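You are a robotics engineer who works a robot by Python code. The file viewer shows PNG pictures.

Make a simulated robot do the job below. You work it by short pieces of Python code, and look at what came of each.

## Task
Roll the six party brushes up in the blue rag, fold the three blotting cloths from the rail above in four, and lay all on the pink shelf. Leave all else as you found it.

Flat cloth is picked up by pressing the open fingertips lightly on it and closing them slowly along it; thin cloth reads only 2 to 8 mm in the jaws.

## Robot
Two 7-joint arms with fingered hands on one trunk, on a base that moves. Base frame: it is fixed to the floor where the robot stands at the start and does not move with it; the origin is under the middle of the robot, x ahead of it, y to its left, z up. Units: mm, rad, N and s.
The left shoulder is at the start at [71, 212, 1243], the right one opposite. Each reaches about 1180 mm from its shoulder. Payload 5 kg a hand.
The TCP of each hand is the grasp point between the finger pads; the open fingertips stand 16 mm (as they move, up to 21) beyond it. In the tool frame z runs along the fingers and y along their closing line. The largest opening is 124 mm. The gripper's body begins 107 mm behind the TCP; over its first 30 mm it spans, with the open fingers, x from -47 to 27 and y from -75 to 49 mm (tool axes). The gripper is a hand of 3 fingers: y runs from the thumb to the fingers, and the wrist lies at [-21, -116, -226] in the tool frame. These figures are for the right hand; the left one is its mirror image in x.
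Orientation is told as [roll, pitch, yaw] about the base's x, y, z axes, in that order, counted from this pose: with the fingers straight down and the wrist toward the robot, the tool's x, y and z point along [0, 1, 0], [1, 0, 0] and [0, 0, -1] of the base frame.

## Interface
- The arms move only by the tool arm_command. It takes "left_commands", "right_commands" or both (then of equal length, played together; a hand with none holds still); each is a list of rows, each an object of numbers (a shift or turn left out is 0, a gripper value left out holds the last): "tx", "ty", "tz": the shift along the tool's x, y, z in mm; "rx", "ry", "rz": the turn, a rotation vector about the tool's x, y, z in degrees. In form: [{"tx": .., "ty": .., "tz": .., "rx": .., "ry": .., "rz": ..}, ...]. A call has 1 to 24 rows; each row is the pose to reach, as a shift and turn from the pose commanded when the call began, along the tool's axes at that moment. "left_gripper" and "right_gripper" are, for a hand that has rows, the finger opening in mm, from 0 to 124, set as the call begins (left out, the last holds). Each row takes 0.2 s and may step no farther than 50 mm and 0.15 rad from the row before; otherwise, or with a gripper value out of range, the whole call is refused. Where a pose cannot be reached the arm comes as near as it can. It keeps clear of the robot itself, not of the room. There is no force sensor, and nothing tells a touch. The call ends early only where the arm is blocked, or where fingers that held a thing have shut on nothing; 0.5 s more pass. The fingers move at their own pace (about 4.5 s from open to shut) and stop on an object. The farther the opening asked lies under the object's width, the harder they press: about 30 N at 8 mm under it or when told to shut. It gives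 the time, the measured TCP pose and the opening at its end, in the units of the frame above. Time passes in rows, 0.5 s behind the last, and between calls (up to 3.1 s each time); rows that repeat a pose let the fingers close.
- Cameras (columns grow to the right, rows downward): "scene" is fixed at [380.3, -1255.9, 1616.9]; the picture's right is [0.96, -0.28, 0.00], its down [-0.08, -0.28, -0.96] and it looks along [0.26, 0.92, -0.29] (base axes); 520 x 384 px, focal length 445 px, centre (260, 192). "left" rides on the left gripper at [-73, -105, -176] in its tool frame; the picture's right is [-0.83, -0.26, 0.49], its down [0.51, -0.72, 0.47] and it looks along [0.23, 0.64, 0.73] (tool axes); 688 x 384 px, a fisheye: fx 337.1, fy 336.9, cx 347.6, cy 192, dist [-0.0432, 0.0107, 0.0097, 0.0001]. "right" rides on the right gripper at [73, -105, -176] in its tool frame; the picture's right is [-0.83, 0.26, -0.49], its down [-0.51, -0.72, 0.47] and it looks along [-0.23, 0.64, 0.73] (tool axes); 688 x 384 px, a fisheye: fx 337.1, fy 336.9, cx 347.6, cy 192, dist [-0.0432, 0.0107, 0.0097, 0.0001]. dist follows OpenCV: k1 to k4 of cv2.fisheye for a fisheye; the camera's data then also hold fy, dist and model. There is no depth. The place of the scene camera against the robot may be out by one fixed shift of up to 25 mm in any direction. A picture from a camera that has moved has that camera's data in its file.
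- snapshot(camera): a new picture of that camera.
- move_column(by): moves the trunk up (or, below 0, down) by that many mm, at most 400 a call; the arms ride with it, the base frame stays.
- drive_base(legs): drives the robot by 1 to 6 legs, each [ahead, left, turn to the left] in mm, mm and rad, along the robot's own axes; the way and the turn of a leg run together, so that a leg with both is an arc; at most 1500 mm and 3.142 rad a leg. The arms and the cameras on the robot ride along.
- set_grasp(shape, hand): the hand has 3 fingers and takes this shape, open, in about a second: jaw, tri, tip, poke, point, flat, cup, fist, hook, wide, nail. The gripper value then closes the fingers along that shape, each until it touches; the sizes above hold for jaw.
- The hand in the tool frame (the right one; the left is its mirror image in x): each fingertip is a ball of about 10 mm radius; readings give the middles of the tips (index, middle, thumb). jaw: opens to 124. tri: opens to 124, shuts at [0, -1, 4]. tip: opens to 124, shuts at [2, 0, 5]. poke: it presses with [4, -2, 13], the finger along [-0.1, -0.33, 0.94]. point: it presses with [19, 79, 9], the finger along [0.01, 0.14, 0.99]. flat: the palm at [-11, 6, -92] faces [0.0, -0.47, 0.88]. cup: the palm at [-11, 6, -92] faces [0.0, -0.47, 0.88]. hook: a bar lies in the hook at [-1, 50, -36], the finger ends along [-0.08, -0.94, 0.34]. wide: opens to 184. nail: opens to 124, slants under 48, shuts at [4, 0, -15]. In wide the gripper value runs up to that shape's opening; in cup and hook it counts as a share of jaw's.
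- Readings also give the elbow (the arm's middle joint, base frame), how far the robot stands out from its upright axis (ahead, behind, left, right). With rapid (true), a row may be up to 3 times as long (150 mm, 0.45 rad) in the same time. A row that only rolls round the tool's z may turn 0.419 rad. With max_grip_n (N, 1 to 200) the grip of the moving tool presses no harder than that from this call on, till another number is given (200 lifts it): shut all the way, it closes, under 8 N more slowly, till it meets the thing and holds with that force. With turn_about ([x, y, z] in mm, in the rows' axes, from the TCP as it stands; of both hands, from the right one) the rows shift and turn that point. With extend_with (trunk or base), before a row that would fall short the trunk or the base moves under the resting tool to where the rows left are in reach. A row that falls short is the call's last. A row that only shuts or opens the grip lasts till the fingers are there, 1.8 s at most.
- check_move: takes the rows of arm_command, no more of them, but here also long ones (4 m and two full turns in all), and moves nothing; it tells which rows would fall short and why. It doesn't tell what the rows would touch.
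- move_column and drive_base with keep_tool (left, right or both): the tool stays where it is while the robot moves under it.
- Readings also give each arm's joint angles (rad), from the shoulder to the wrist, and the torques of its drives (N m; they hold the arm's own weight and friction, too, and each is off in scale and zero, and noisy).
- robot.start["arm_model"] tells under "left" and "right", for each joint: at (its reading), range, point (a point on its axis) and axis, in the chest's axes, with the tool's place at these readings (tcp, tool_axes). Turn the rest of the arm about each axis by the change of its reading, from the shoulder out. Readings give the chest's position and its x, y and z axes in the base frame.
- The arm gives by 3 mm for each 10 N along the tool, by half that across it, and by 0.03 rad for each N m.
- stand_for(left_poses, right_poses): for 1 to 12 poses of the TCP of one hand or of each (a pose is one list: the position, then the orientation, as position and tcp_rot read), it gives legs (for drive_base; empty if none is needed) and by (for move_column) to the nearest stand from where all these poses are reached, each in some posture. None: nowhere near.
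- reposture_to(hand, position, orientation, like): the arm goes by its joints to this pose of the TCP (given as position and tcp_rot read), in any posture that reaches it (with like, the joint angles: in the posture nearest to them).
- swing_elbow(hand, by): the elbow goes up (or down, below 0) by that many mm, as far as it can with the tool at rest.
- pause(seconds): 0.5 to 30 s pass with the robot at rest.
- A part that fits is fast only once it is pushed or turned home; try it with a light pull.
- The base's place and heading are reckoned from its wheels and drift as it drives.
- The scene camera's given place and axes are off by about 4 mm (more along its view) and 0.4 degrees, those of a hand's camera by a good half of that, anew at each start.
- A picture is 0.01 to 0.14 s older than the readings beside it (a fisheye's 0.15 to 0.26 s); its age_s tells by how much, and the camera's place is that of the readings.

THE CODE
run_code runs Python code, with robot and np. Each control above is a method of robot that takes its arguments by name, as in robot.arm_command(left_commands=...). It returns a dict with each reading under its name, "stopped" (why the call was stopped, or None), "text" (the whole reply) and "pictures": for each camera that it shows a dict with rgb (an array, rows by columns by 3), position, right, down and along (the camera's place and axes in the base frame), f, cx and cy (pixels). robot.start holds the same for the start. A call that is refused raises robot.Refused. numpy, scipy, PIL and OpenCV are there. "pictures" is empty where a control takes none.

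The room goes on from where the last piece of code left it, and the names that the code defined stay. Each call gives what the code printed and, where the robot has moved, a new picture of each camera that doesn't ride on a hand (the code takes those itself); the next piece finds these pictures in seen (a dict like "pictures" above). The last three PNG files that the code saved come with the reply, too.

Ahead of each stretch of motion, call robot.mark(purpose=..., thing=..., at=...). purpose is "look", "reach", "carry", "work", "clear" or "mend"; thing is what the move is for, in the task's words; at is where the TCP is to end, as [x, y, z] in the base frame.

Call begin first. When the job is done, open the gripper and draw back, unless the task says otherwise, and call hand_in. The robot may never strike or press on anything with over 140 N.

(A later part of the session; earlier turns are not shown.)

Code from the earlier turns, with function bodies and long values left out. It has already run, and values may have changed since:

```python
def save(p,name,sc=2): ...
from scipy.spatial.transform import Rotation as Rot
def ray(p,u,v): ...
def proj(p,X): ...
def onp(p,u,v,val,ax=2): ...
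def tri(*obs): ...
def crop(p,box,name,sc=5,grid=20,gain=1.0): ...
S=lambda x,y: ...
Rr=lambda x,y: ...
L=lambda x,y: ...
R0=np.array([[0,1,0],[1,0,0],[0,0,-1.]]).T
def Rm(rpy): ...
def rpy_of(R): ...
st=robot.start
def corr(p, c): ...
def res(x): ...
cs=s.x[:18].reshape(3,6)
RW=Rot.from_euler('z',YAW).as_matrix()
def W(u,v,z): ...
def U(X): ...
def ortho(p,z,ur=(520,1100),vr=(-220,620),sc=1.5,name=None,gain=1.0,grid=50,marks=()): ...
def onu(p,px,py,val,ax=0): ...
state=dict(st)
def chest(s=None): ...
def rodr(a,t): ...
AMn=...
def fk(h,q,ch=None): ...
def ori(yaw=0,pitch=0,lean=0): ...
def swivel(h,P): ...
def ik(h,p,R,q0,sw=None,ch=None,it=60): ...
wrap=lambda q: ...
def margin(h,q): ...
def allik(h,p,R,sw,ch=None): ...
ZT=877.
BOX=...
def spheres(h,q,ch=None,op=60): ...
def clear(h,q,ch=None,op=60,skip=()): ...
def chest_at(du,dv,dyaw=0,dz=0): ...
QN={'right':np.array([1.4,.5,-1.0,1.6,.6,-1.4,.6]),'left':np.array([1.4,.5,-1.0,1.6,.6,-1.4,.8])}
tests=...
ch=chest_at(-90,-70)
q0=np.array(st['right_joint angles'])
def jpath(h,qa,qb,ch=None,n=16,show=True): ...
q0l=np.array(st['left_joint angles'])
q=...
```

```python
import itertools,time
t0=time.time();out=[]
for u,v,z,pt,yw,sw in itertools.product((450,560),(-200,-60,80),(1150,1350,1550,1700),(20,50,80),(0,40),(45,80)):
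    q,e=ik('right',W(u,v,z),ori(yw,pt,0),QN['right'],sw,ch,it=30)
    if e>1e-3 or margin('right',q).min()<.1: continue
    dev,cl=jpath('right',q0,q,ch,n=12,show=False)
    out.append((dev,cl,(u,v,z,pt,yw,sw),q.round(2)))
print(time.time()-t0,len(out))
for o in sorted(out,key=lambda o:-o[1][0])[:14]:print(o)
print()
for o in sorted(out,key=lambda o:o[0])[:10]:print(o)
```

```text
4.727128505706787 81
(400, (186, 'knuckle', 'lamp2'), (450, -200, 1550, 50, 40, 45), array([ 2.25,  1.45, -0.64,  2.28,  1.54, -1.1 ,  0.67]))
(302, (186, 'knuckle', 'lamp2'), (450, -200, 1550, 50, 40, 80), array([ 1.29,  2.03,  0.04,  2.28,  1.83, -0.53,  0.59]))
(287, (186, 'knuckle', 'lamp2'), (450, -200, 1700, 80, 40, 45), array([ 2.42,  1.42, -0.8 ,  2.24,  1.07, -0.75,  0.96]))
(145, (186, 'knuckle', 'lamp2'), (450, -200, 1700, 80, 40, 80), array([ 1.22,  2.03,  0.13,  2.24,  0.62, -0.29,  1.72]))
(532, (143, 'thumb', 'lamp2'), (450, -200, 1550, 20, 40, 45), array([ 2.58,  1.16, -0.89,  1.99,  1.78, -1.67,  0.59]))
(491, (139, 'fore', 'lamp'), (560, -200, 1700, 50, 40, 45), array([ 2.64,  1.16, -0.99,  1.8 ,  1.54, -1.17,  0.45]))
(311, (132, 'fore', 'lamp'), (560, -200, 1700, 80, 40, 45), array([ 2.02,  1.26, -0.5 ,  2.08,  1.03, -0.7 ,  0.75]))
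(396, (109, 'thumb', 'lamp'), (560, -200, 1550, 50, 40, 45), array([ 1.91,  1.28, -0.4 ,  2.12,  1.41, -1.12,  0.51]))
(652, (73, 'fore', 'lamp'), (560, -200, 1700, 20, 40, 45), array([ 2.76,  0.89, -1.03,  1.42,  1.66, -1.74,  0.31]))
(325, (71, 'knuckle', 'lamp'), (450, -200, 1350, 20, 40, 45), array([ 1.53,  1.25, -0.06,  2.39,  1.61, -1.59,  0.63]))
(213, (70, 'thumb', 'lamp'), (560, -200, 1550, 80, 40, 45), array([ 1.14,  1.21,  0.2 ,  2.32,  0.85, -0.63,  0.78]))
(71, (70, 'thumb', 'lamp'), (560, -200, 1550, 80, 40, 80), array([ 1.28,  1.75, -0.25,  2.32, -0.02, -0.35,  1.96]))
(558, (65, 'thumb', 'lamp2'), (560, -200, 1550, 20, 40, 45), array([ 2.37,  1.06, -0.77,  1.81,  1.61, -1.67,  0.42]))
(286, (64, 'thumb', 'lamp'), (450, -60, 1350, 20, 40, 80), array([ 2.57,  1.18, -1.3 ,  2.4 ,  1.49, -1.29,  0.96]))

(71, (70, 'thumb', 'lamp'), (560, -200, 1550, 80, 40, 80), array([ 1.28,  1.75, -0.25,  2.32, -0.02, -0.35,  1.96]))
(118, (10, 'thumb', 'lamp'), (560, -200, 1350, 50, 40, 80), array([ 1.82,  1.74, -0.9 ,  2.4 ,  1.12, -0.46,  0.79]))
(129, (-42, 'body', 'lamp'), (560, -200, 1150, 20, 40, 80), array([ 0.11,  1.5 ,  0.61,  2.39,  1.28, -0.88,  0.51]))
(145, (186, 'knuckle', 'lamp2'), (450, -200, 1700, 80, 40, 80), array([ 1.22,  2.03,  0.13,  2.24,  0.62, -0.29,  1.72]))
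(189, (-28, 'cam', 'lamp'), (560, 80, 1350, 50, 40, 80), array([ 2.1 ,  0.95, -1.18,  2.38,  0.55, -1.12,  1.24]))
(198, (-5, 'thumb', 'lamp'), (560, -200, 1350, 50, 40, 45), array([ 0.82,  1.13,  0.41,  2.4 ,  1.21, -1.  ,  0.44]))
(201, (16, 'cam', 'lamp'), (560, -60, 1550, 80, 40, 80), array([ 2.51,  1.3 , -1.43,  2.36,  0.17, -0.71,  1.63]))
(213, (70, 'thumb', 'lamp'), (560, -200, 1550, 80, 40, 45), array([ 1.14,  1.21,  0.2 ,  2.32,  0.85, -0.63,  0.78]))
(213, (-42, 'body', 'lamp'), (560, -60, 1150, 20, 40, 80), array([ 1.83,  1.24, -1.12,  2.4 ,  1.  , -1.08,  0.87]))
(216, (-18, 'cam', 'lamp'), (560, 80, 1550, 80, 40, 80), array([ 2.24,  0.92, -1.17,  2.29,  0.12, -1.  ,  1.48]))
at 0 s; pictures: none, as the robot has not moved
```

```python
for stand in [(-150,-50,-10),(-210,-50,-10),(-260,-50,-10)]:
    ch=chest_at(*stand);out=[]
    for u,v,z,pt,yw,sw in itertools.product((380,460,540),(-300,-200,-100),(1000,1100,1200),(0,25,50),(20,55),(60,85)):
        q,e=ik('right',W(u,v,z),ori(yw,pt,0),[.6,1.2,0,2.2,1,-1.1,.5],sw,ch,it=25)
        if e>1e-3 or margin('right',q).min()<.1: continue
        dev,cl=jpath('right',q0,q,ch,n=12,show=False)
        out.append((dev,cl,(u,v,z,pt,yw,sw),q.round(2)))
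    print(stand,len(out))
    for o in sorted([o for o in out if o[0]<185],key=lambda o:-o[1][0])[:6]:print(o)
    out=[]
    for u,v,z,pt,yw,sw in itertools.product((460,540),(250,350),(1000,1100),(0,25),(20,55,80),(40,60)):
        q,e=ik('left',W(u,v,z),ori(yw,pt,0),QN['left'],sw,ch,it=25)
        if e>1e-3 or margin('left',q).min()<.1: continue
        dev,cl=jpath('left',q0l,q,ch,n=12,show=False)
        out.append((dev,cl,(u,v,z,pt,yw,sw),q.round(2)))
    for o in sorted([o for o in out if o[0]<185],key=lambda o:-o[1][0])[:4]:print('  L',o)
```

```text
(-150, -50, -10) 185
(178, (29, 'knuckle', 'lamp'), (380, -300, 1200, 25, 55, 60), array([ 0.2 ,  1.25,  0.78,  2.36,  1.88, -1.07, -0.17]))
(178, (16, 'knuckle', 'lamp'), (460, -200, 1200, 50, 55, 60), array([ 0.52,  1.13,  0.23,  2.35,  1.67, -0.57, -0.21]))
(151, (0, 'cam', 'lamp'), (460, -200, 1200, 50, 55, 85), array([-0.13,  1.49,  0.67,  2.35,  2.18, -0.18, -0.61]))
(146, (0, 'knuckle', 'lamp'), (540, -300, 1200, 50, 20, 60), array([ 0.48,  1.12,  0.26,  2.41,  0.63, -0.75,  0.69]))
(166, (-11, 'thumb', 'lamp'), (380, -300, 1100, 25, 55, 85), array([-0.85,  1.31,  1.39,  2.39,  1.98, -0.64, -0.46]))
(125, (-11, 'thumb', 'lamp'), (540, -300, 1200, 50, 20, 85), array([-0.3 ,  1.48,  0.84,  2.41,  0.25, -0.57,  1.31]))
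  L (92, (-30, 'elbow', 'leftwall'), (540, 250, 1100, 0, 20, 60), array([ 1.57,  0.79, -0.78,  2.05,  0.8 , -1.86,  1.06]))
  L (166, (-38, 'palm', 'rail'), (460, 350, 1000, 0, 20, 40), array([ 0.95,  0.7 , -0.17,  2.21,  0.55, -1.88,  0.67]))
  L (129, (-38, 'palm', 'rail'), (540, 250, 1000, 0, 20, 40), array([ 1.16,  0.55, -0.45,  2.07,  0.43, -1.9 ,  0.78]))
  L (116, (-38, 'palm', 'rail'), (540, 250, 1000, 0, 20, 60), array([ 1.38,  0.79, -0.78,  2.07,  0.66, -1.74,  1.06]))
(-210, -50, -10) 253
(162, (85, 'thumb', 'lamp'), (380, -200, 1200, 50, 55, 60), array([ 0.45,  1.12,  0.31,  2.4 ,  1.66, -0.57, -0.19]))
(169, (71, 'knuckle', 'lamp'), (380, -100, 1200, 25, 55, 85), array([ 2.21,  1.28, -1.45,  2.38,  1.43, -0.7 ,  0.43]))
(158, (63, 'cam', 'lamp'), (380, -200, 1200, 50, 55, 85), array([-0.43,  1.47,  0.97,  2.4 ,  2.15, -0.17, -0.57]))
(166, (57, 'knuckle', 'lamp'), (380, -200, 1100, 25, 55, 85), array([ 1.04,  1.49, -0.51,  2.37,  1.57, -0.58,  0.  ]))
(168, (56, 'thumb', 'lamp'), (460, -100, 1200, 50, 55, 85), array([ 1.79,  1.32, -1.26,  2.27,  0.91, -0.18,  0.66]))
(161, (42, 'thumb', 'lamp'), (380, -200, 1100, 50, 55, 85), array([-0.04,  1.37,  0.37,  2.37,  2.37, -0.14, -1.03]))
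  L (79, (-17, 'knuckle', 'rail'), (540, 250, 1100, 0, 20, 60), array([ 1.63,  0.72, -0.84,  1.89,  0.77, -1.79,  1.  ]))
  L (178, (-25, 'knuckle', 'rail'), (460, 250, 1000, 25, 20, 40), array([ 0.91,  0.58, -0.43,  2.31,  0.  , -1.61,  0.79]))
  L (154, (-25, 'knuckle', 'rail'), (460, 250, 1100, 25, 20, 40), array([ 1.13,  0.58, -0.42,  2.33,  0.14, -1.8 ,  0.76]))
  L (147, (-25, 'knuckle', 'rail'), (460, 350, 1000, 0, 20, 40), array([ 1.06,  0.67, -0.26,  2.06,  0.52, -1.83,  0.66]))
(-260, -50, -10) 281
(151, (124, 'thumb', 'lamp'), (380, -100, 1200, 50, 55, 85), array([ 1.74,  1.36, -1.21,  2.35,  0.79, -0.2 ,  0.78]))
(113, (110, 'knuckle', 'lamp'), (380, -300, 1200, 25, 20, 85), array([ 0.94,  1.62, -0.18,  2.4 ,  1.11, -0.87,  0.82]))
(145, (104, 'thumb', 'lamp'), (380, -200, 1200, 50, 55, 85), array([ 0.64,  1.51, -0.1 ,  2.28,  2.24, -0.18, -0.68]))
(184, (92, 'knuckle', 'lamp'), (380, -100, 1100, 50, 55, 85), array([ 1.3 ,  1.32, -0.99,  2.33,  0.29, -0.14,  1.06]))
(167, (84, 'knuckle', 'lamp'), (460, -300, 1200, 50, 20, 60), array([ 0.6 ,  1.12,  0.15,  2.34,  0.62, -0.74,  0.68]))
(88, (84, 'knuckle', 'lamp'), (460, -300, 1200, 50, 20, 85), array([ 0.34,  1.51,  0.2 ,  2.34,  0.25, -0.55,  1.31]))
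  L (82, (15, 'knuckle', 'rail'), (540, 250, 1100, 0, 20, 40), array([ 1.48,  0.47, -0.53,  1.74,  0.48, -1.89,  0.72]))
  L (121, (14, 'knuckle', 'rail'), (460, 250, 1000, 0, 20, 40), array([ 1.21,  0.53, -0.47,  1.99,  0.42, -1.87,  0.77]))
  L (91, (12, 'knuckle', 'rail'), (540, 350, 1100, 0, 20, 40), array([ 1.45,  0.58, -0.45,  1.69,  0.55, -1.8 ,  0.6 ]))
  L (138, (11, 'knuckle', 'rail'), (460, 250, 1100, 25, 20, 40), array([ 1.18,  0.55, -0.46,  2.2 ,  0.13, -1.74,  0.75]))
at 0 s; pictures: none, as the robot has not moved
```

```python
CMD={}
def upd(r,sync=()):
    for k,v in r.items():
        if k not in('pictures','text'): state[k]=v
    for h in sync: CMD[h]=(np.array(state[h+'_position'],float),Rm(state[h+'_tcp_rot']))
    return r
def show(hs=('left','right')):
    for h in hs:
        q=np.array(state[h+'_joint angles']);P=fk(h,q)[2]
        Rr_=RW.T@Rm(state[h+'_tcp_rot'])@R0.T;a=Rot.from_matrix(Rr_).as_euler('ZYX',degrees=True)*[1,-1,-1]
        print(h,'tcp',U(state[h+'_position']).round(1),'ypl',a.round(1),'w',state[h+'_grip_width'],'q',q.round(2),'sw',round(swivel(h,P)),'elb',U(state[h+'_elbow']).round(0),clear(h,q,None,state[h+'_grip_width']))
    print('t',state['t'],'stopped',state['stopped'],'base',state['robot x, y, heading'],'chest',state['chest position'],state['trunk travel left (down, up)'])
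def snap(c):
    return robot.snapshot(camera=c)['pictures'][c]
robot.mark(purpose='reach',thing='party brushes (step back to bring the arms down past rail and lamp)',at=[float(x) for x in W(460,-250,1200)])
r=upd(robot.drive_base(legs=[[-264,15,-0.175]]),('left','right'))
print(r['text']);show()
p1_left=snap('left');p1_right=snap('right');save(p1_left,'a.png');save(p1_right,'b.png')
```

```text
t: 6.3
left_position: [657.7, 102.3, 1630.2]
left_tcp_rot: [0.005, 0.005, -0.138]
left_grip_width: 123.8
left_shape: jaw
left_fingertips: [[-8.6, 71.5, 4.1], [15.6, 70.8, 4.5], [0.2, -72.0, 1.6]]
left_joint angles: [2.709, 0.302, -1.29, 0.658, 1.354, -1.768, 0.33]
left_joint torques: [33.57, -2.38, 10.67, 1.21, -0.2, 0.92, 0.61]
left_elbow: [273.0, 286.0, 1541.1]
right_position: [379.9, -363.7, 1627.8]
right_tcp_rot: [0.0, 0.002, -0.134]
right_grip_width: 123.8
right_shape: jaw
right_fingertips: [[9.4, 71.1, 4.2], [-15.9, 72.0, 5.2], [0.0, -72.0, 2.5]]
right_joint angles: [0.019, 2.351, 1.288, 1.365, -1.262, 1.703, -2.594]
right_joint torques: [26.16, 16.7, 9.98, -7.47, -0.22, -1.02, 0.04]
right_elbow: [-32.0, -528.8, 1564.1]
trunk travel left (down, up): [-437.0, 126.0]
robot x, y, heading: [-196.0, 22.7, -0.133]
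stands out: [930.0, 260.0, 400.0, 620.0]
chest position: [-143.7, 18.1, 1252.7]
chest axes: [[0.8844, -0.1183, -0.4515], [0.1326, 0.9912, 0.0], [0.4475, -0.0598, 0.8923]]
stopped in leg 1: the robot was blocked (the scanner: something stands in the base's way); the commanded pose is now the measured one
left tcp [ 598.3  291.7 1630.2] ypl [ 9.2 -0.3 -0.3] w 123.8 q [ 2.71  0.3  -1.29  0.66  1.35 -1.77  0.33] sw 75 elb [ 177.  354. 1541.] (144, 'elbow', 'leftwall')
right tcp [ 470.3 -235.5 1627.8] ypl [ 9.5 -0.1  0. ] w 123.8 q [ 0.02  2.35  1.29  1.36 -1.26  1.7  -2.59] sw 89 elb [ 125. -515. 1564.] (197, 'knuckle', 'lamp2')
t 6.3 stopped stopped in leg 1: the robot was blocked (the scanner: something stands in the base's way); the commanded pose is now the measured one base [-196.0, 22.7, -0.133] chest [-143.7, 18.1, 1252.7] [-437.0, 126.0]
at 6 s; pictures: scene, a.png, b.png
```

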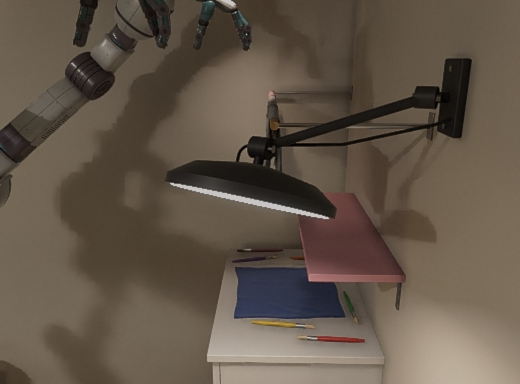

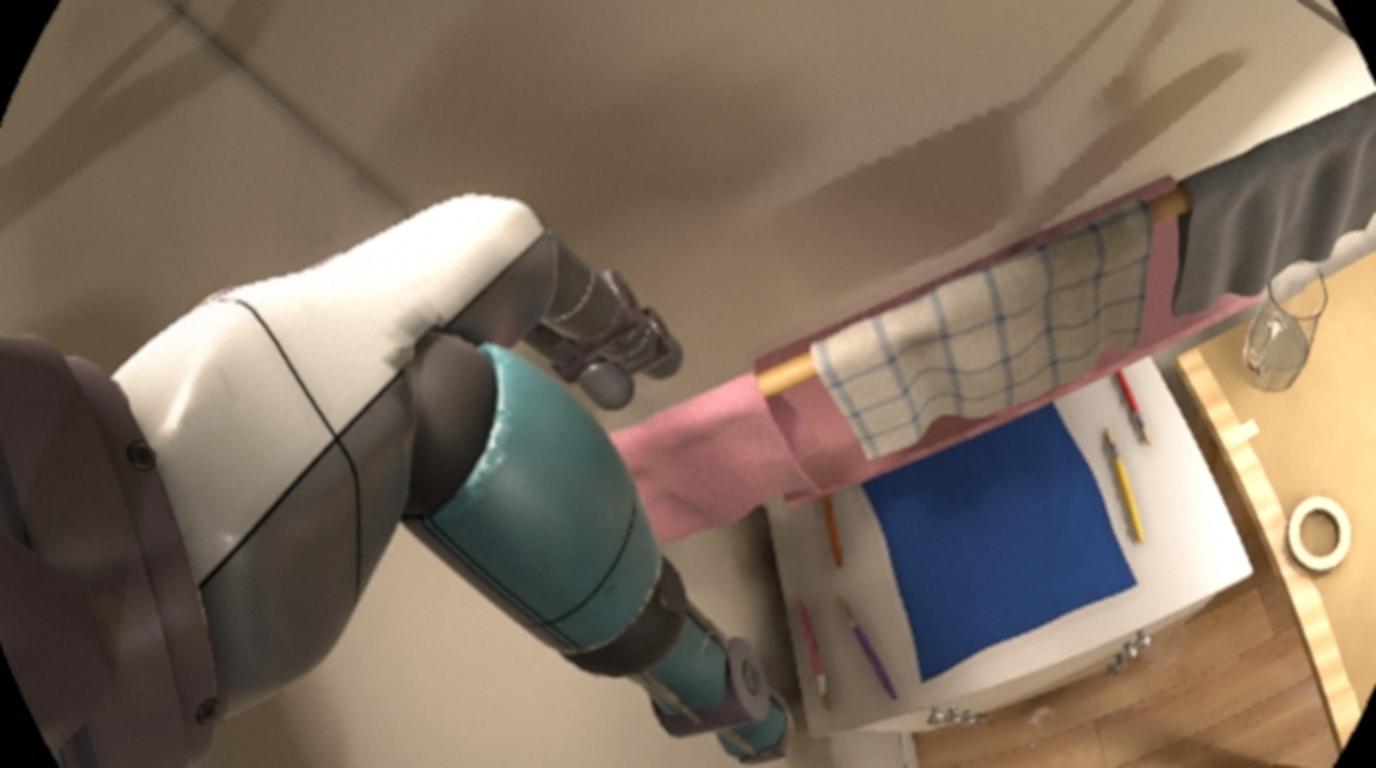

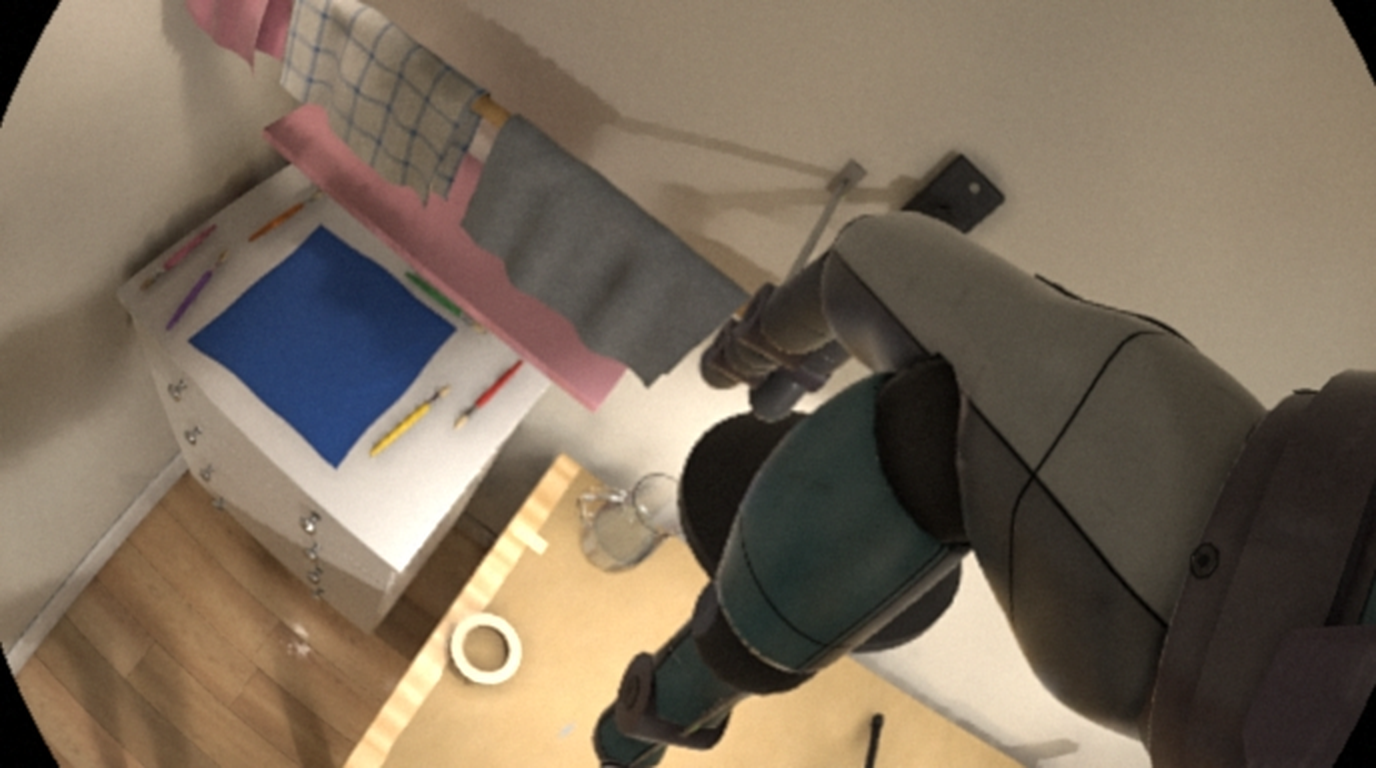

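```python
Q1l=corr(p1_left,cs[1]);Q1r=corr(p1_right,cs[2])
h2=lambda x,y:(x/2-.25,y/2-.25)
for n,a,b in [('tape',(1319,533),(486,648)),('desk corner',(1176,356),(562,454)),('carafe top',(1298,286),(658,503)),('rag nr',(1137,584),(337,466)),('rag nl',(922,680),(189,342)),('tab nr',(1251,572),(401,571)),('shelf nl',(785,502),(265,129)),('grey bl',(1174,314),(461,222)),('grey tl',(1183,180),(516,114)),('chk tr',(1145,196),(486,90))]:
    X,e=tri((Q1l,*h2(*a)),(Q1r,*h2(*b)));print(n,U(X).round(0),e)
zd=U(tri((Q1l,*h2(1176,356)),(Q1r,*h2(562,454)))[0])[2]
print('desk edge',onu(Q1r,*h2(346,766),zd,2),onu(Q1l,*h2(1340,766),zd,2))
for px in [(750,415),(700,435),(680,490),(705,565),(860,652),(930,630),(960,570)]:
    print('lamp',onu(Q1r,*h2(*px),1390,2),onu(Q1r,*h2(*px),1350,2))
print('grey right',onu(Q1r,*h2(752,298),747,0),onu(Q1r,*h2(648,386),735,0))
print('lamp plate',onu(Q1r,*h2(960,153),1030,0),onu(Q1r,*h2(1003,198),1030,0))
ortho(Q1r,880,ur=(200,1100),vr=(-500,620),sc=1.1,name='a.png');ortho(Q1l,880,name='b.png')
```

```text
tape [ 598. -295.  766.] [0.4, 0.4]
desk corner [ 991. -218.  735.] [2.2, 2.2]
carafe top [ 891. -370.  967.] [5.5, 5.5]
rag nr [645.  41. 882.] [1.7, 1.7]
rag nl [626. 362. 872.] [1.0, 1.0]
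tab nr [ 589. -124.  868.] [1.5, 1.5]
shelf nl [ 835.  418. 1138.] [1.1, 1.1]
grey bl [ 744.    7. 1354.] [0.7, 0.7]
grey tl [ 755.    2. 1485.] [0.2, 0.2]
chk tr [ 753.   35. 1489.] [0.1, 0.1]
desk edge [ 307.5 -220.6  734.6] [ 256.7 -208.4  734.6]
lamp [ 747.4 -304.5 1390. ] [ 784.8 -316.4 1350. ]
lamp [ 695.4 -274.8 1390. ] [ 727.8 -283.9 1350. ]
lamp [ 640.5 -282.9 1390. ] [ 667.7 -292.7 1350. ]
lamp [ 599.5 -328.1 1390. ] [ 622.7 -342.3 1350. ]
lamp [ 614.4 -488.7 1390. ] [ 639.1 -518.3 1350. ]
lamp [ 677.1 -561.3 1390. ] [ 707.8 -597.8 1350. ]
lamp [ 762.2 -583.6 1390. ] [ 801.  -622.2 1350. ]
grey right [ 747.  -233.9 1492.1] [ 735.  -220.9 1350.3]
lamp plate [1030.  -320.5 1596.4] [1030.  -387.5 1594.3]
at 6 s; pictures: a.png, b.png
```

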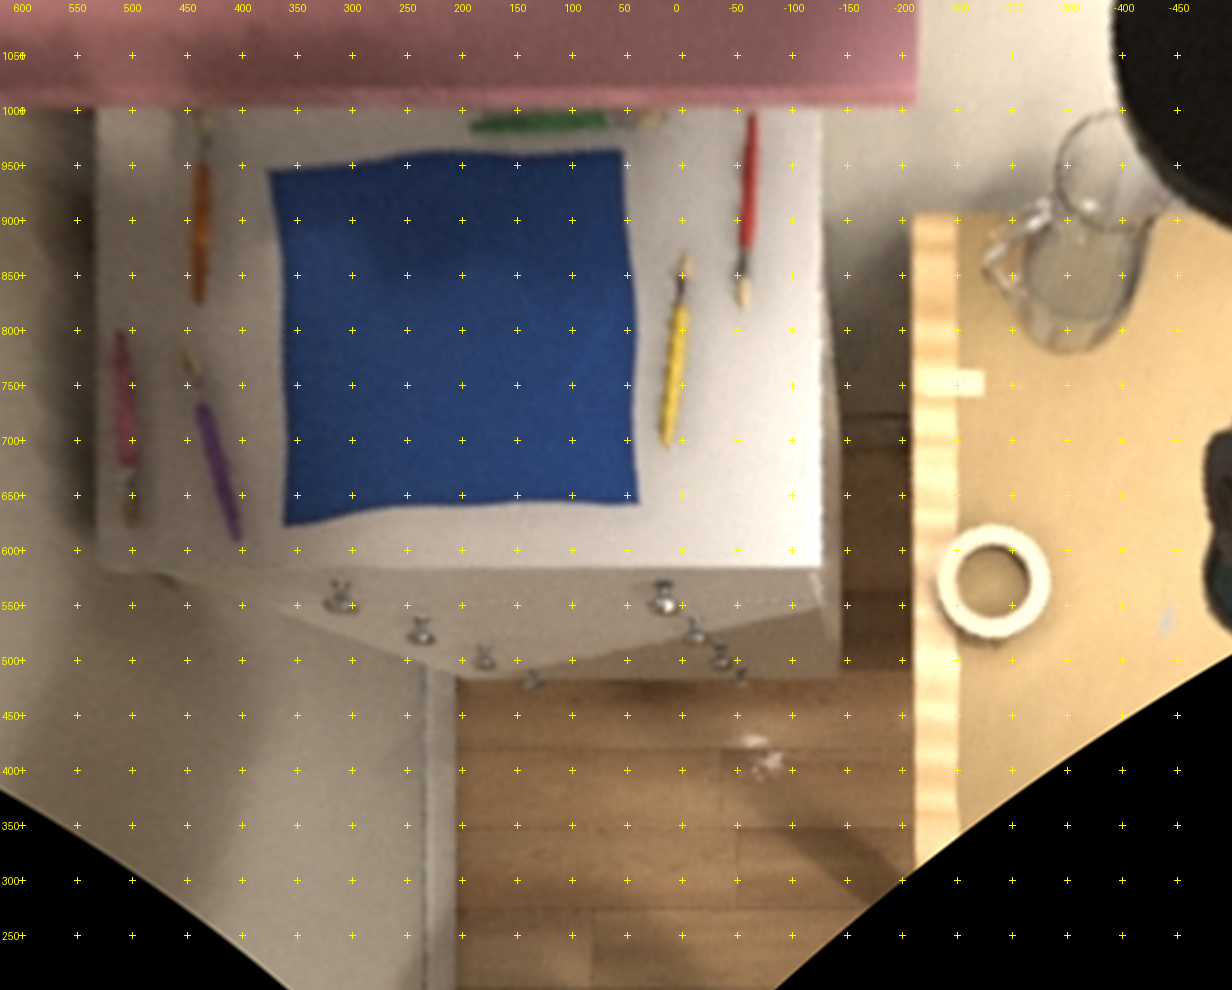

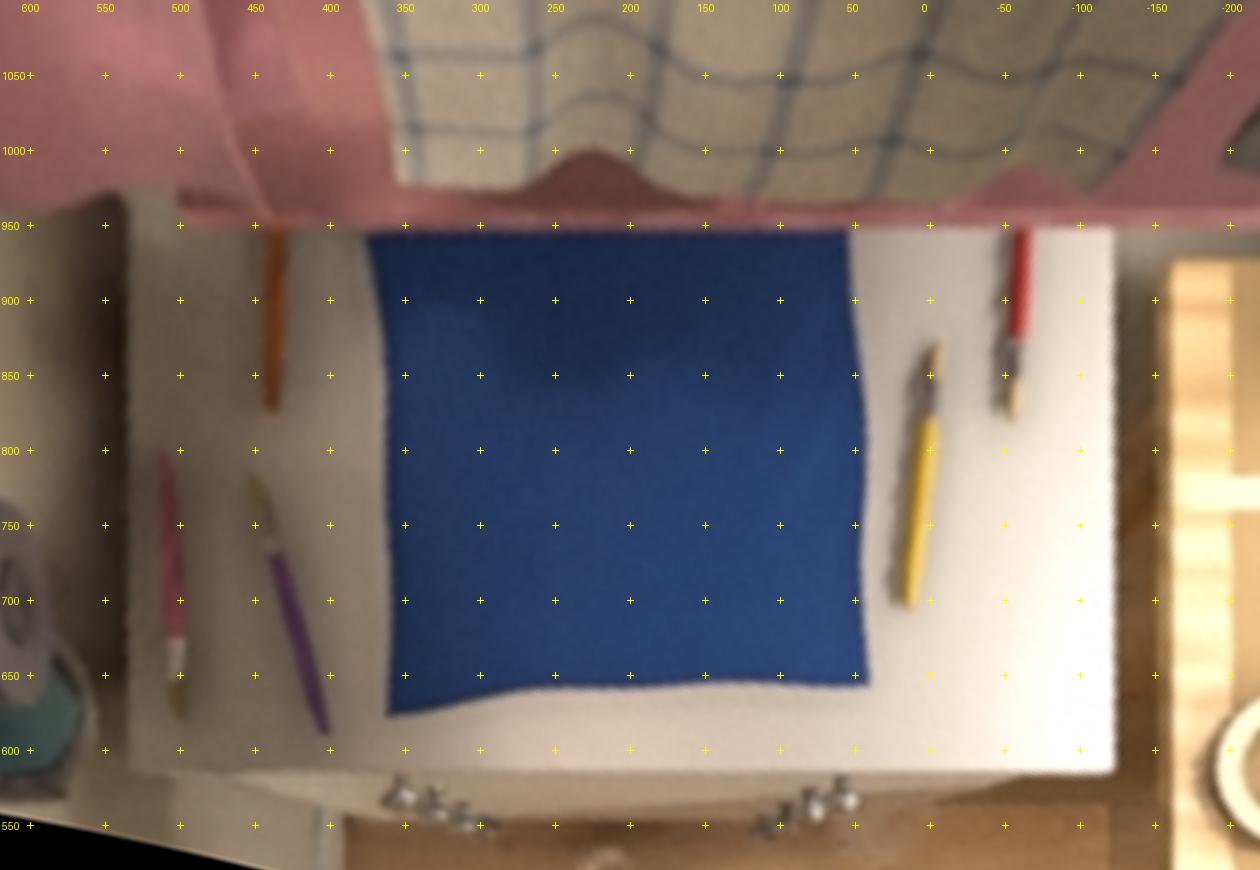

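```python
BOX['desk']=([200,-1400,0],[1000,-205,745]);BOX['carafe']=([820,-440,740],[960,-280,990]);BOX['lamp']=([570,-590,1335],[870,-265,1440])
BOX['table']=([560,-127,0],[1037,533,ZT])
ch=chest();out=[]
rs=np.random.RandomState(1)
for k in range(2500):
    u,v,z,pt,yw,ln,sw=rs.uniform([300,-380,1000,10,0,-30,45],[560,-50,1350,80,75,30,90])
    q,e=ik('right',W(u,v,z),ori(yw,pt,ln),[.6,1.2,0,2.2,1,-1.1,.5],sw,ch,it=15)
    if e>1e-3 or margin('right',q).min()<.12 or q[1]>1.3 or q[5]>-.55: continue
    dev,cl=jpath('right',q0,q,ch,n=12,show=False)
    if dev<185: out.append((dev,cl,np.round((u,v,z,pt,yw,ln,sw)),q.round(2)))
for o in sorted(out,key=lambda o:-o[1][0])[:12]:print(o)
```

```text
(178, (96, 'knuckle', 'lamp'), array([ 424., -232., 1310.,   47.,   31.,  -14.,   48.]), array([ 0.66,  1.12,  0.46,  2.37,  1.42, -0.88,  0.37]))
(180, (94, 'knuckle', 'lamp'), array([ 381., -355., 1283.,   28.,   31.,   -6.,   59.]), array([-0.18,  1.29,  1.3 ,  2.28,  1.74, -1.05,  0.17]))
(170, (92, 'thumb', 'lamp'), array([ 311., -245., 1295.,   61.,   54.,  -13.,   64.]), array([-0.22,  1.13,  1.07,  2.38,  2.64, -0.58, -0.79]))
(162, (74, 'thumb', 'lamp'), array([ 423., -210., 1265.,   48.,   35.,  -20.,   58.]), array([ 0.45,  1.18,  0.45,  2.32,  1.69, -0.64,  0.13]))
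(169, (70, 'thumb', 'lamp'), array([ 415., -131., 1322.,   41.,   40.,  -26.,   63.]), array([ 1.17,  1.28, -0.18,  2.26,  1.77, -0.7 ,  0.32]))
(149, (68, 'knuckle', 'lamp'), array([ 464., -318., 1263.,   48.,    8.,  -29.,   58.]), array([ 0.13,  1.14,  0.77,  2.32,  1.27, -0.59,  0.53]))
(141, (68, 'thumb', 'lamp'), array([ 466., -154., 1277.,   48.,   51.,   11.,   60.]), array([ 0.97,  1.19, -0.06,  2.39,  1.07, -0.74,  0.37]))
(134, (65, 'thumb', 'lamp'), array([ 428., -127., 1222.,   43.,   50.,   -3.,   69.]), array([ 0.9 ,  1.29, -0.12,  2.39,  1.35, -0.6 ,  0.3 ]))
(155, (57, 'thumb', 'lamp'), array([ 490., -143., 1337.,   58.,   22.,  -25.,   56.]), array([ 1.01,  1.11, -0.08,  2.31,  0.98, -0.59,  0.72]))
(165, (56, 'knuckle', 'lamp'), array([ 464., -346., 1252.,   44.,   28.,   -3.,   62.]), array([ 0.02,  1.22,  0.91,  2.28,  1.42, -0.7 ,  0.19]))
(175, (55, 'thumb', 'lamp'), array([ 444.,  -79., 1294.,   43.,   66.,   19.,   54.]), array([ 1.28,  1.02, -0.28,  2.37,  1.18, -0.91,  0.19]))
(92, (55, 'knuckle', 'lamp'), array([ 511., -284., 1291.,   60.,   22.,    1.,   65.]), array([ 0.37,  1.26,  0.45,  2.37,  0.54, -0.59,  0.9 ]))
at 6 s; pictures: none, as the robot has not moved
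```

```python
def fl(a): return [float(x) for x in a]
def mark(p,thing,at): robot.mark(purpose=p,thing=thing,at=fl(W(*at)))
pT,RT=W(424,-222,1305),ori(31,47,-14)
q,e=ik('right',pT,RT,[.66,1.12,.46,2.37,1.42,-.88,.37],48)
print(q.round(2),jpath('right',q0,q,show=False))
mark('reach','yellow party brush',(424,-222,1305))
r=upd(robot.reposture_to(hand='right',position=fl(pT),orientation=fl(rpy_of(RT)),like=fl(q)),('right',))
print(r['text']);show()
p2_right=snap('right');save(p2_right,'a.png')
```

```text
[ 0.69  1.11  0.42  2.38  1.4  -0.89  0.39] (177, (94, 'knuckle', 'lamp'))
t: 12.0
left_position: [657.7, 102.1, 1630.3]
left_tcp_rot: [0.005, 0.005, -0.138]
left_grip_width: 123.8
left_shape: jaw
left_fingertips: [[-8.6, 71.5, 4.1], [15.6, 70.8, 4.5], [0.2, -72.0, 1.6]]
left_joint angles: [2.705, 0.304, -1.29, 0.661, 1.354, -1.768, 0.332]
left_joint torques: [33.43, -2.16, 10.75, 1.5, -0.22, 0.94, 0.57]
left_elbow: [273.9, 287.1, 1540.9]
right_position: [339.5, -336.6, 1305.5]
right_tcp_rot: [0.251, -0.82, 0.236]
right_grip_width: 123.8
right_shape: jaw
right_fingertips: [[9.4, 71.1, 4.2], [-15.9, 72.0, 5.2], [0.0, -72.0, 2.5]]
right_joint angles: [1.127, 1.918, -0.485, 2.377, 1.026, -0.047, 1.052]
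right_joint torques: [11.3, 21.49, 13.38, -5.91, 0.46, 1.32, 0.1]
right_elbow: [-279.0, -637.0, 1380.0]
trunk travel left (down, up): [-437.0, 126.0]
robot x, y, heading: [-196.0, 22.7, -0.133]
stands out: [930.0, 260.0, 410.0, 760.0]
chest position: [-144.1, 18.1, 1253.5]
chest axes: [[0.8851, -0.1183, -0.4502], [0.1326, 0.9912, 0.0001], [0.4462, -0.0598, 0.8929]]
left tcp [ 598.3  291.5 1630.3] ypl [ 9.2 -0.3 -0.3] w 123.8 q [ 2.7   0.3  -1.29  0.66  1.35 -1.77  0.33] sw 75 elb [ 177.  355. 1541.] (143, 'elbow', 'leftwall')
right tcp [ 423.7 -221.5 1305.5] ypl [ 30.7  47.  -14.4] w 123.8 q [ 1.13  1.92 -0.48  2.38  1.03 -0.05  1.05] sw 99 elb [ -79. -691. 1380.] (116, 'knuckle', 'lamp')
t 12.0 stopped None base [-196.0, 22.7, -0.133] chest [-144.1, 18.1, 1253.5] [-437.0, 126.0]
at 12 s; pictures: scene, a.png
```

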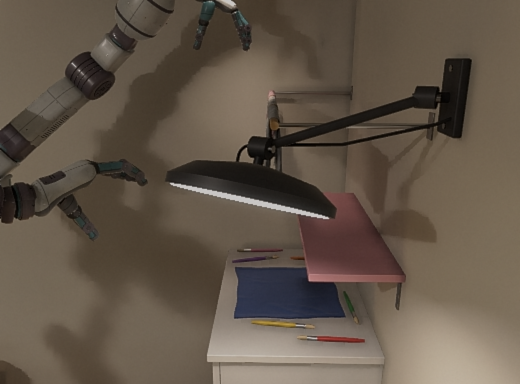

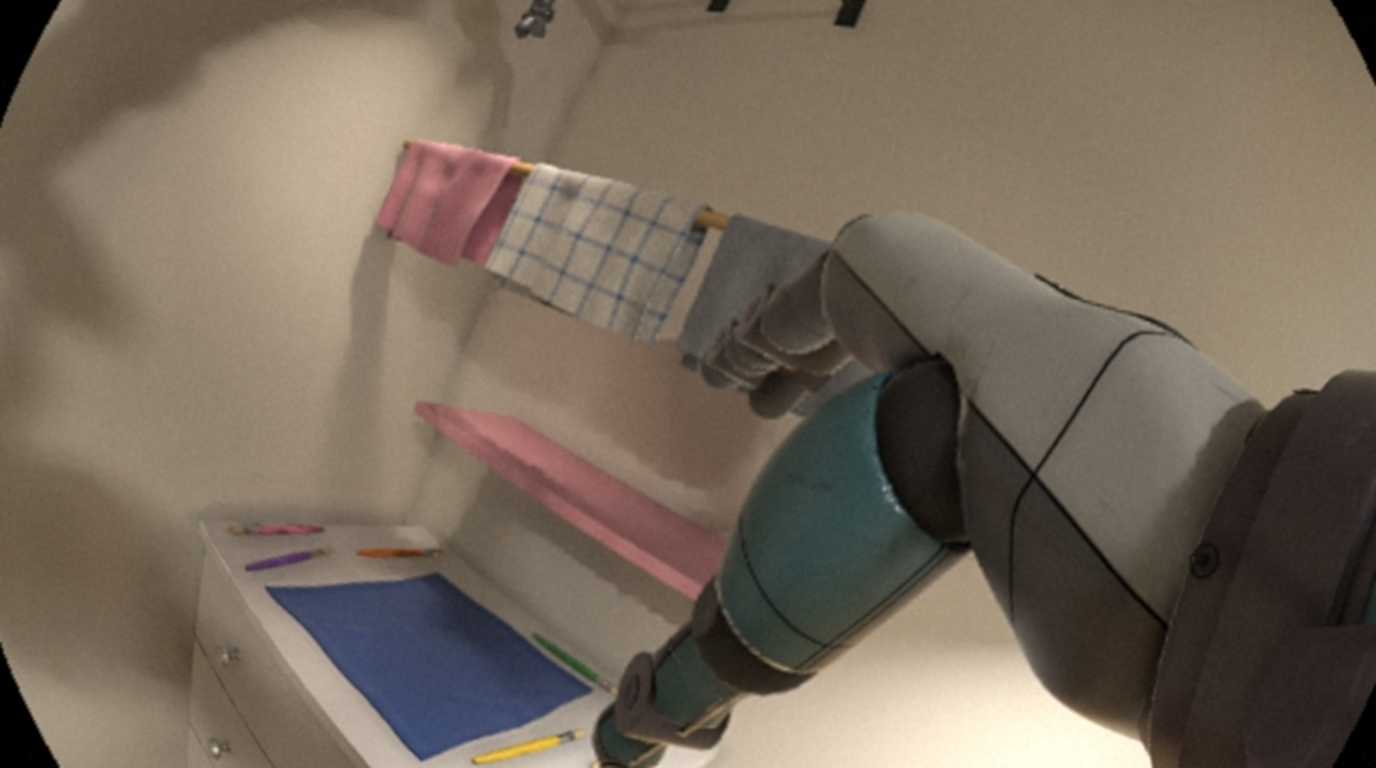

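```python
from scipy.spatial.transform import Slerp
def K(u,v,z,yaw=0,pitch=0,lean=0,step=None): return (W(u,v,z),ori(yaw,pitch,lean),step)
def plan(keys,step=42,rot=.13,smooth=1.5):
    hs=list(keys);n=len(keys[hs[0]])
    seq={h:[(CMD[h][0],CMD[h][1],None)]+list(keys[h]) for h in hs}
    T=[0.]
    for i in range(n):
        d=1e-3
        for h in hs:
            a,b=seq[h][i],seq[h][i+1];sp=b[2] or step
            d=max(d,np.linalg.norm(b[0]-a[0])/sp,Rot.from_matrix(a[1].T@b[1]).magnitude()/rot)
        T.append(T[-1]+d)
    T=np.array(T);tot=T[-1]+smooth;N=max(1,int(np.ceil(tot-1e-6)))
    out={}
    for h in hs:
        P=np.array([k[0] for k in seq[h]]);sl=Slerp(T,Rot.from_matrix([k[1] for k in seq[h]]));o=[]
        for j in range(1,N+1):
            ts=np.clip(j*tot/N-np.linspace(0,smooth,7),0,T[-1])
            o.append((np.array([np.interp(ts,T,P[:,c]).mean() for c in range(3)]),sl(ts).mean().as_matrix()))
        out[h]=o
    return out
def rows_of(h,poses):
    p0,Rc=CMD[h];o=[]
    for p,R in poses:
        t=Rc.T@(p-p0);r=Rot.from_matrix(Rc.T@R).as_rotvec(degrees=True)
        o.append(dict(zip(['tx','ty','tz','rx','ry','rz'],fl(np.r_[t,r]))))
    return o
def predict(pl,sws=None,op=60,skip=()):
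    for h,ps in pl.items():
        q_=np.array(state[h+'_joint angles']);s0=swivel(h,fk(h,q_)[2])
        for sw in (sws or [s0]):
            q=q_.copy();cl=(1e9,);mg=(9,0);bad=[]
            for i,(p,R) in enumerate(ps):
                q,e=ik(h,p,R,q,s0+(sw-s0)*min(1,(i+1)/8),it=25)
                if e>2e-3: bad.append(i);continue
                cl=min(cl,clear(h,q,None,op,skip)+(i,));m=margin(h,q);mg=min(mg,(round(m.min(),2),int(m.argmin())+1))
            print(' pred',h,len(ps),'rows sw',round(sw),cl,'marg',mg,'unreach',bad)
def check(pl):
    kw={}
    for h,ps in pl.items():
        if len(ps)>24: ps=[ps[i] for i in np.linspace(0,len(ps)-1,24).round().astype(int)]
        kw[h+'_commands']=rows_of(h,ps)
    print(' check:',robot.check_move(**kw)['text'])
def run(pl,lg=None,rg=None,**kw):
    n=len(next(iter(pl.values())));nc=int(np.ceil(n/24));ed=np.linspace(0,n,nc+1).round().astype(int)
    for a,b in zip(ed[:-1],ed[1:]):
        args={h+'_commands':rows_of(h,ps[a:b]) for h,ps in pl.items()}
        if lg is not None: args['left_gripper']=lg
        if rg is not None: args['right_gripper']=rg
        r=upd(robot.arm_command(**args,**kw))
        for h,ps in pl.items(): CMD[h]=ps[b-1]
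        extra=[l for l in r['text'].split('\n') if l.split(':')[0] not in st]
        if extra: print('!!',extra)
        if r['stopped']:
            upd(r,list(pl));print('STOPPED',r['stopped']);raise RuntimeError('stopped')
    for h in pl:
        e=U(np.array(state[h+'_position'])-CMD[h][0])
        if np.abs(e).max()>1.5: print(' off',h,e.round(1))
    return r
def go(left=None,right=None,lg=None,rg=None,step=42,rot=.13,smooth=1.5,dry=False,sws=None,op=60,skip=(),**kw):
    keys={h:k for h,k in(('left',left),('right',right)) if k}
    pl=plan(keys,step,rot,smooth)
    if dry: predict(pl,sws,op,skip);check(pl);return pl
    return run(pl,lg,rg,**kw)
def hold(n=1,lg=None,rg=None,**kw):
    return run({h:[CMD[h]]*n for h,g in(('left',lg),('right',rg)) if g is not None},lg,rg,**kw)
ps=corr(seen['scene'],cs[0])
P=fk('right',state['right_joint angles'])[2];print(proj(ps,P[5:]),np.linalg.norm(P[5]-ps['position']))
crop(ps,(0,130,170,260),'a.png',7,gain=2.2)
Q2r=corr(p2_right,cs[2]);crop(Q2r,(170,40,460,230),'b.png',5,gain=1.3)
go(right=[K(540,-110,1090,55,30,0),K(690,-20,980,80,10,10)],dry=True,sws=[99,70,50]);
```

```text
[[-26.35027341 206.34726986]
 [ 11.55292815 202.23016197]] 857.4361483805798
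 pred right 13 rows sw 99 (61, 'fore', 'lamp', 11) marg (np.float64(0.09), 1) unreach []
 pred right 13 rows sw 70 (78, 'wrist', 'lamp', 8) marg (np.float64(-0.66), 1) unreach []
 pred right 13 rows sw 50 (78, 'wrist', 'lamp', 8) marg (np.float64(0.15), 4) unreach []
 check: every row is in reach
right fingertips at the last pose, as now bent (base frame): [[679.0, -157.0, 986.0], [701.0, -168.0, 990.0], [622.0, -287.0, 965.0]]
at 12 s; pictures: scene, a.png, b.png
```

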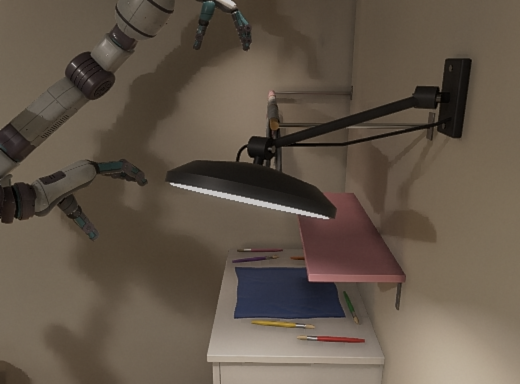

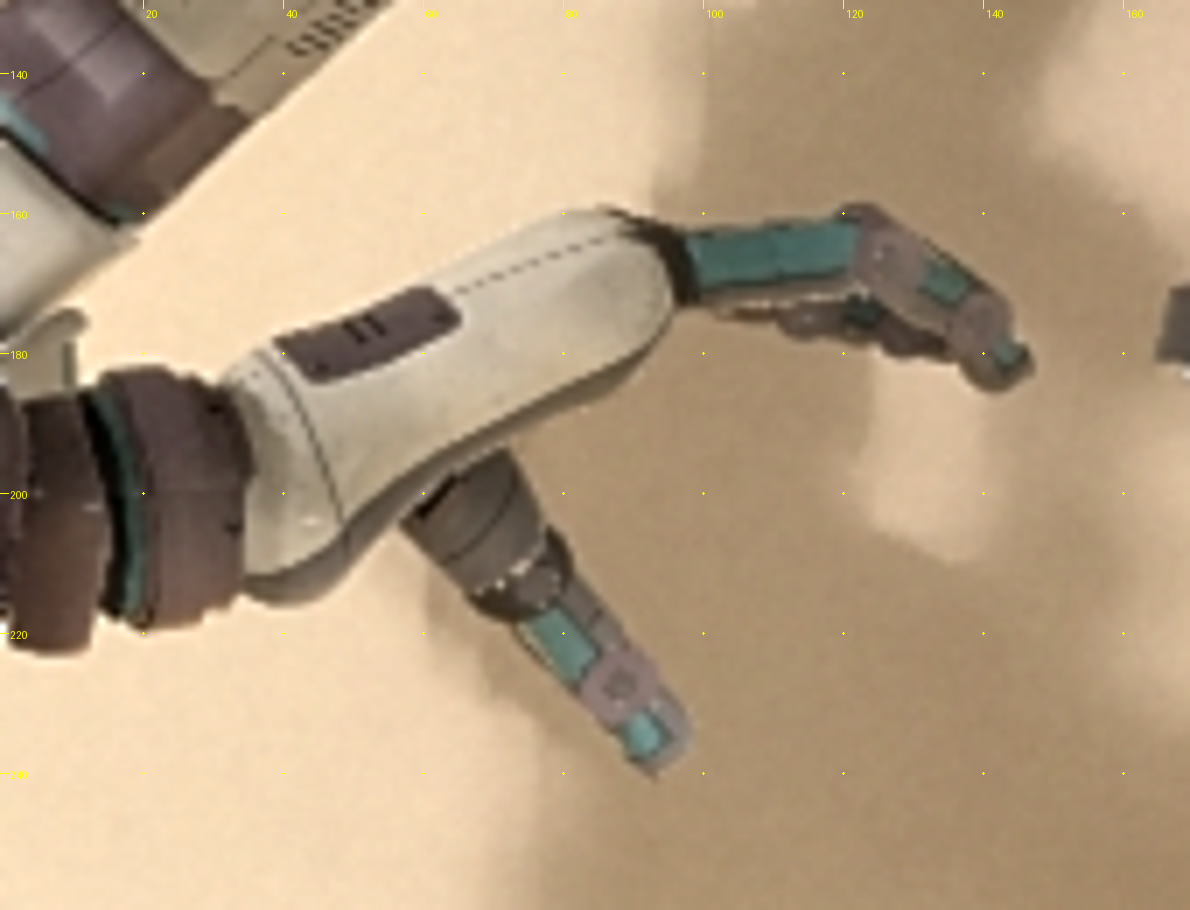

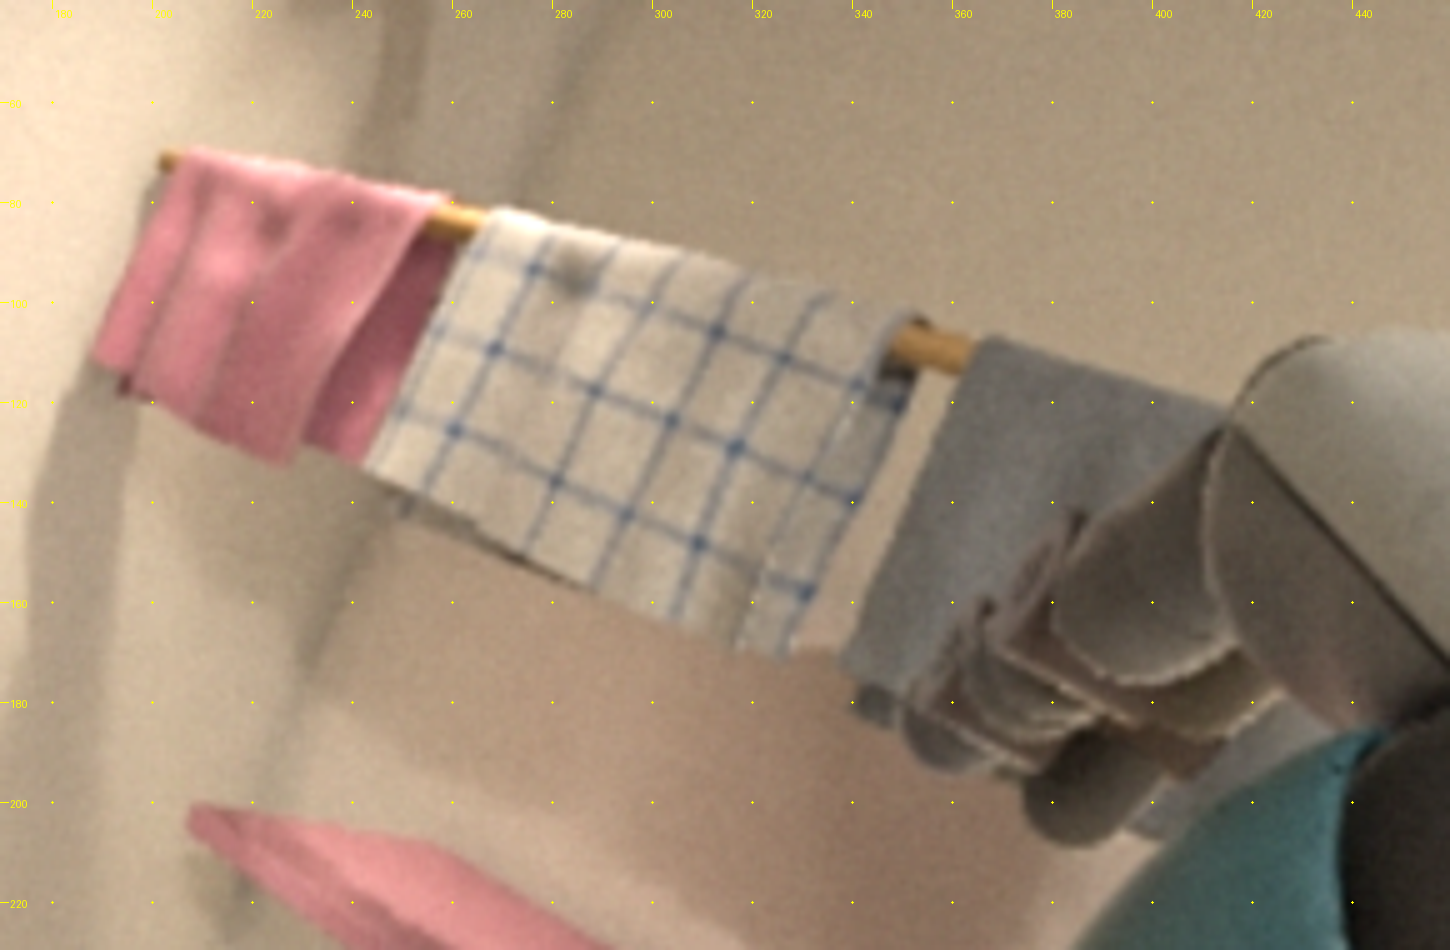

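```python
mark('reach','yellow party brush',(765,4,890))
r=upd(robot.set_grasp(shape='nail',hand='right'));print(r['right_fingertips'],r['right_grip_width'])
r=go(right=[K(530,-120,1080,55,30,0),K(700,-5,965,83,5,14)],rg=30)
show();print(r['right_fingertips'])
p3=corr(snap('right'),cs[2]);save(p3,'a.png');ortho(p3,883,ur=(560,1040),vr=(-150,330),sc=2.2,name='b.png')
```

```text
[[-0.4, 71.2, 3.4], [-13.0, -4.3, -55.0], [0.0, -72.0, 2.5]] 116.3
!! ["right joints allow a turn about the tool's z of: [0.175, -0.524]"]
 off right [ 0.7 -1.7 -0.1]
left tcp [ 597.9  290.9 1630.3] ypl [ 9.2 -0.3 -0.4] w 123.8 q [ 2.7   0.3  -1.29  0.67  1.35 -1.77  0.33] sw 75 elb [ 177.  356. 1542.] (143, 'elbow', 'leftwall')
right tcp [700.7  -6.7 964.9] ypl [83.   4.8 14. ] w 29.7 q [-0.78  2.56  0.86  1.4  -0.59  0.47  1.97] sw 123 elb [ 345. -401. 1355.] (25, 'fore', 'lamp')
t 17.0 stopped None base [-196.1, 22.7, -0.133] chest [-144.9, 18.0, 1254.3] [-437.0, 126.0]
[[4.9, 24.8, -13.7], [-12.7, -4.2, -56.9], [2.9, -25.9, -15.4]]
at 17 s; pictures: scene, a.png, b.png
```

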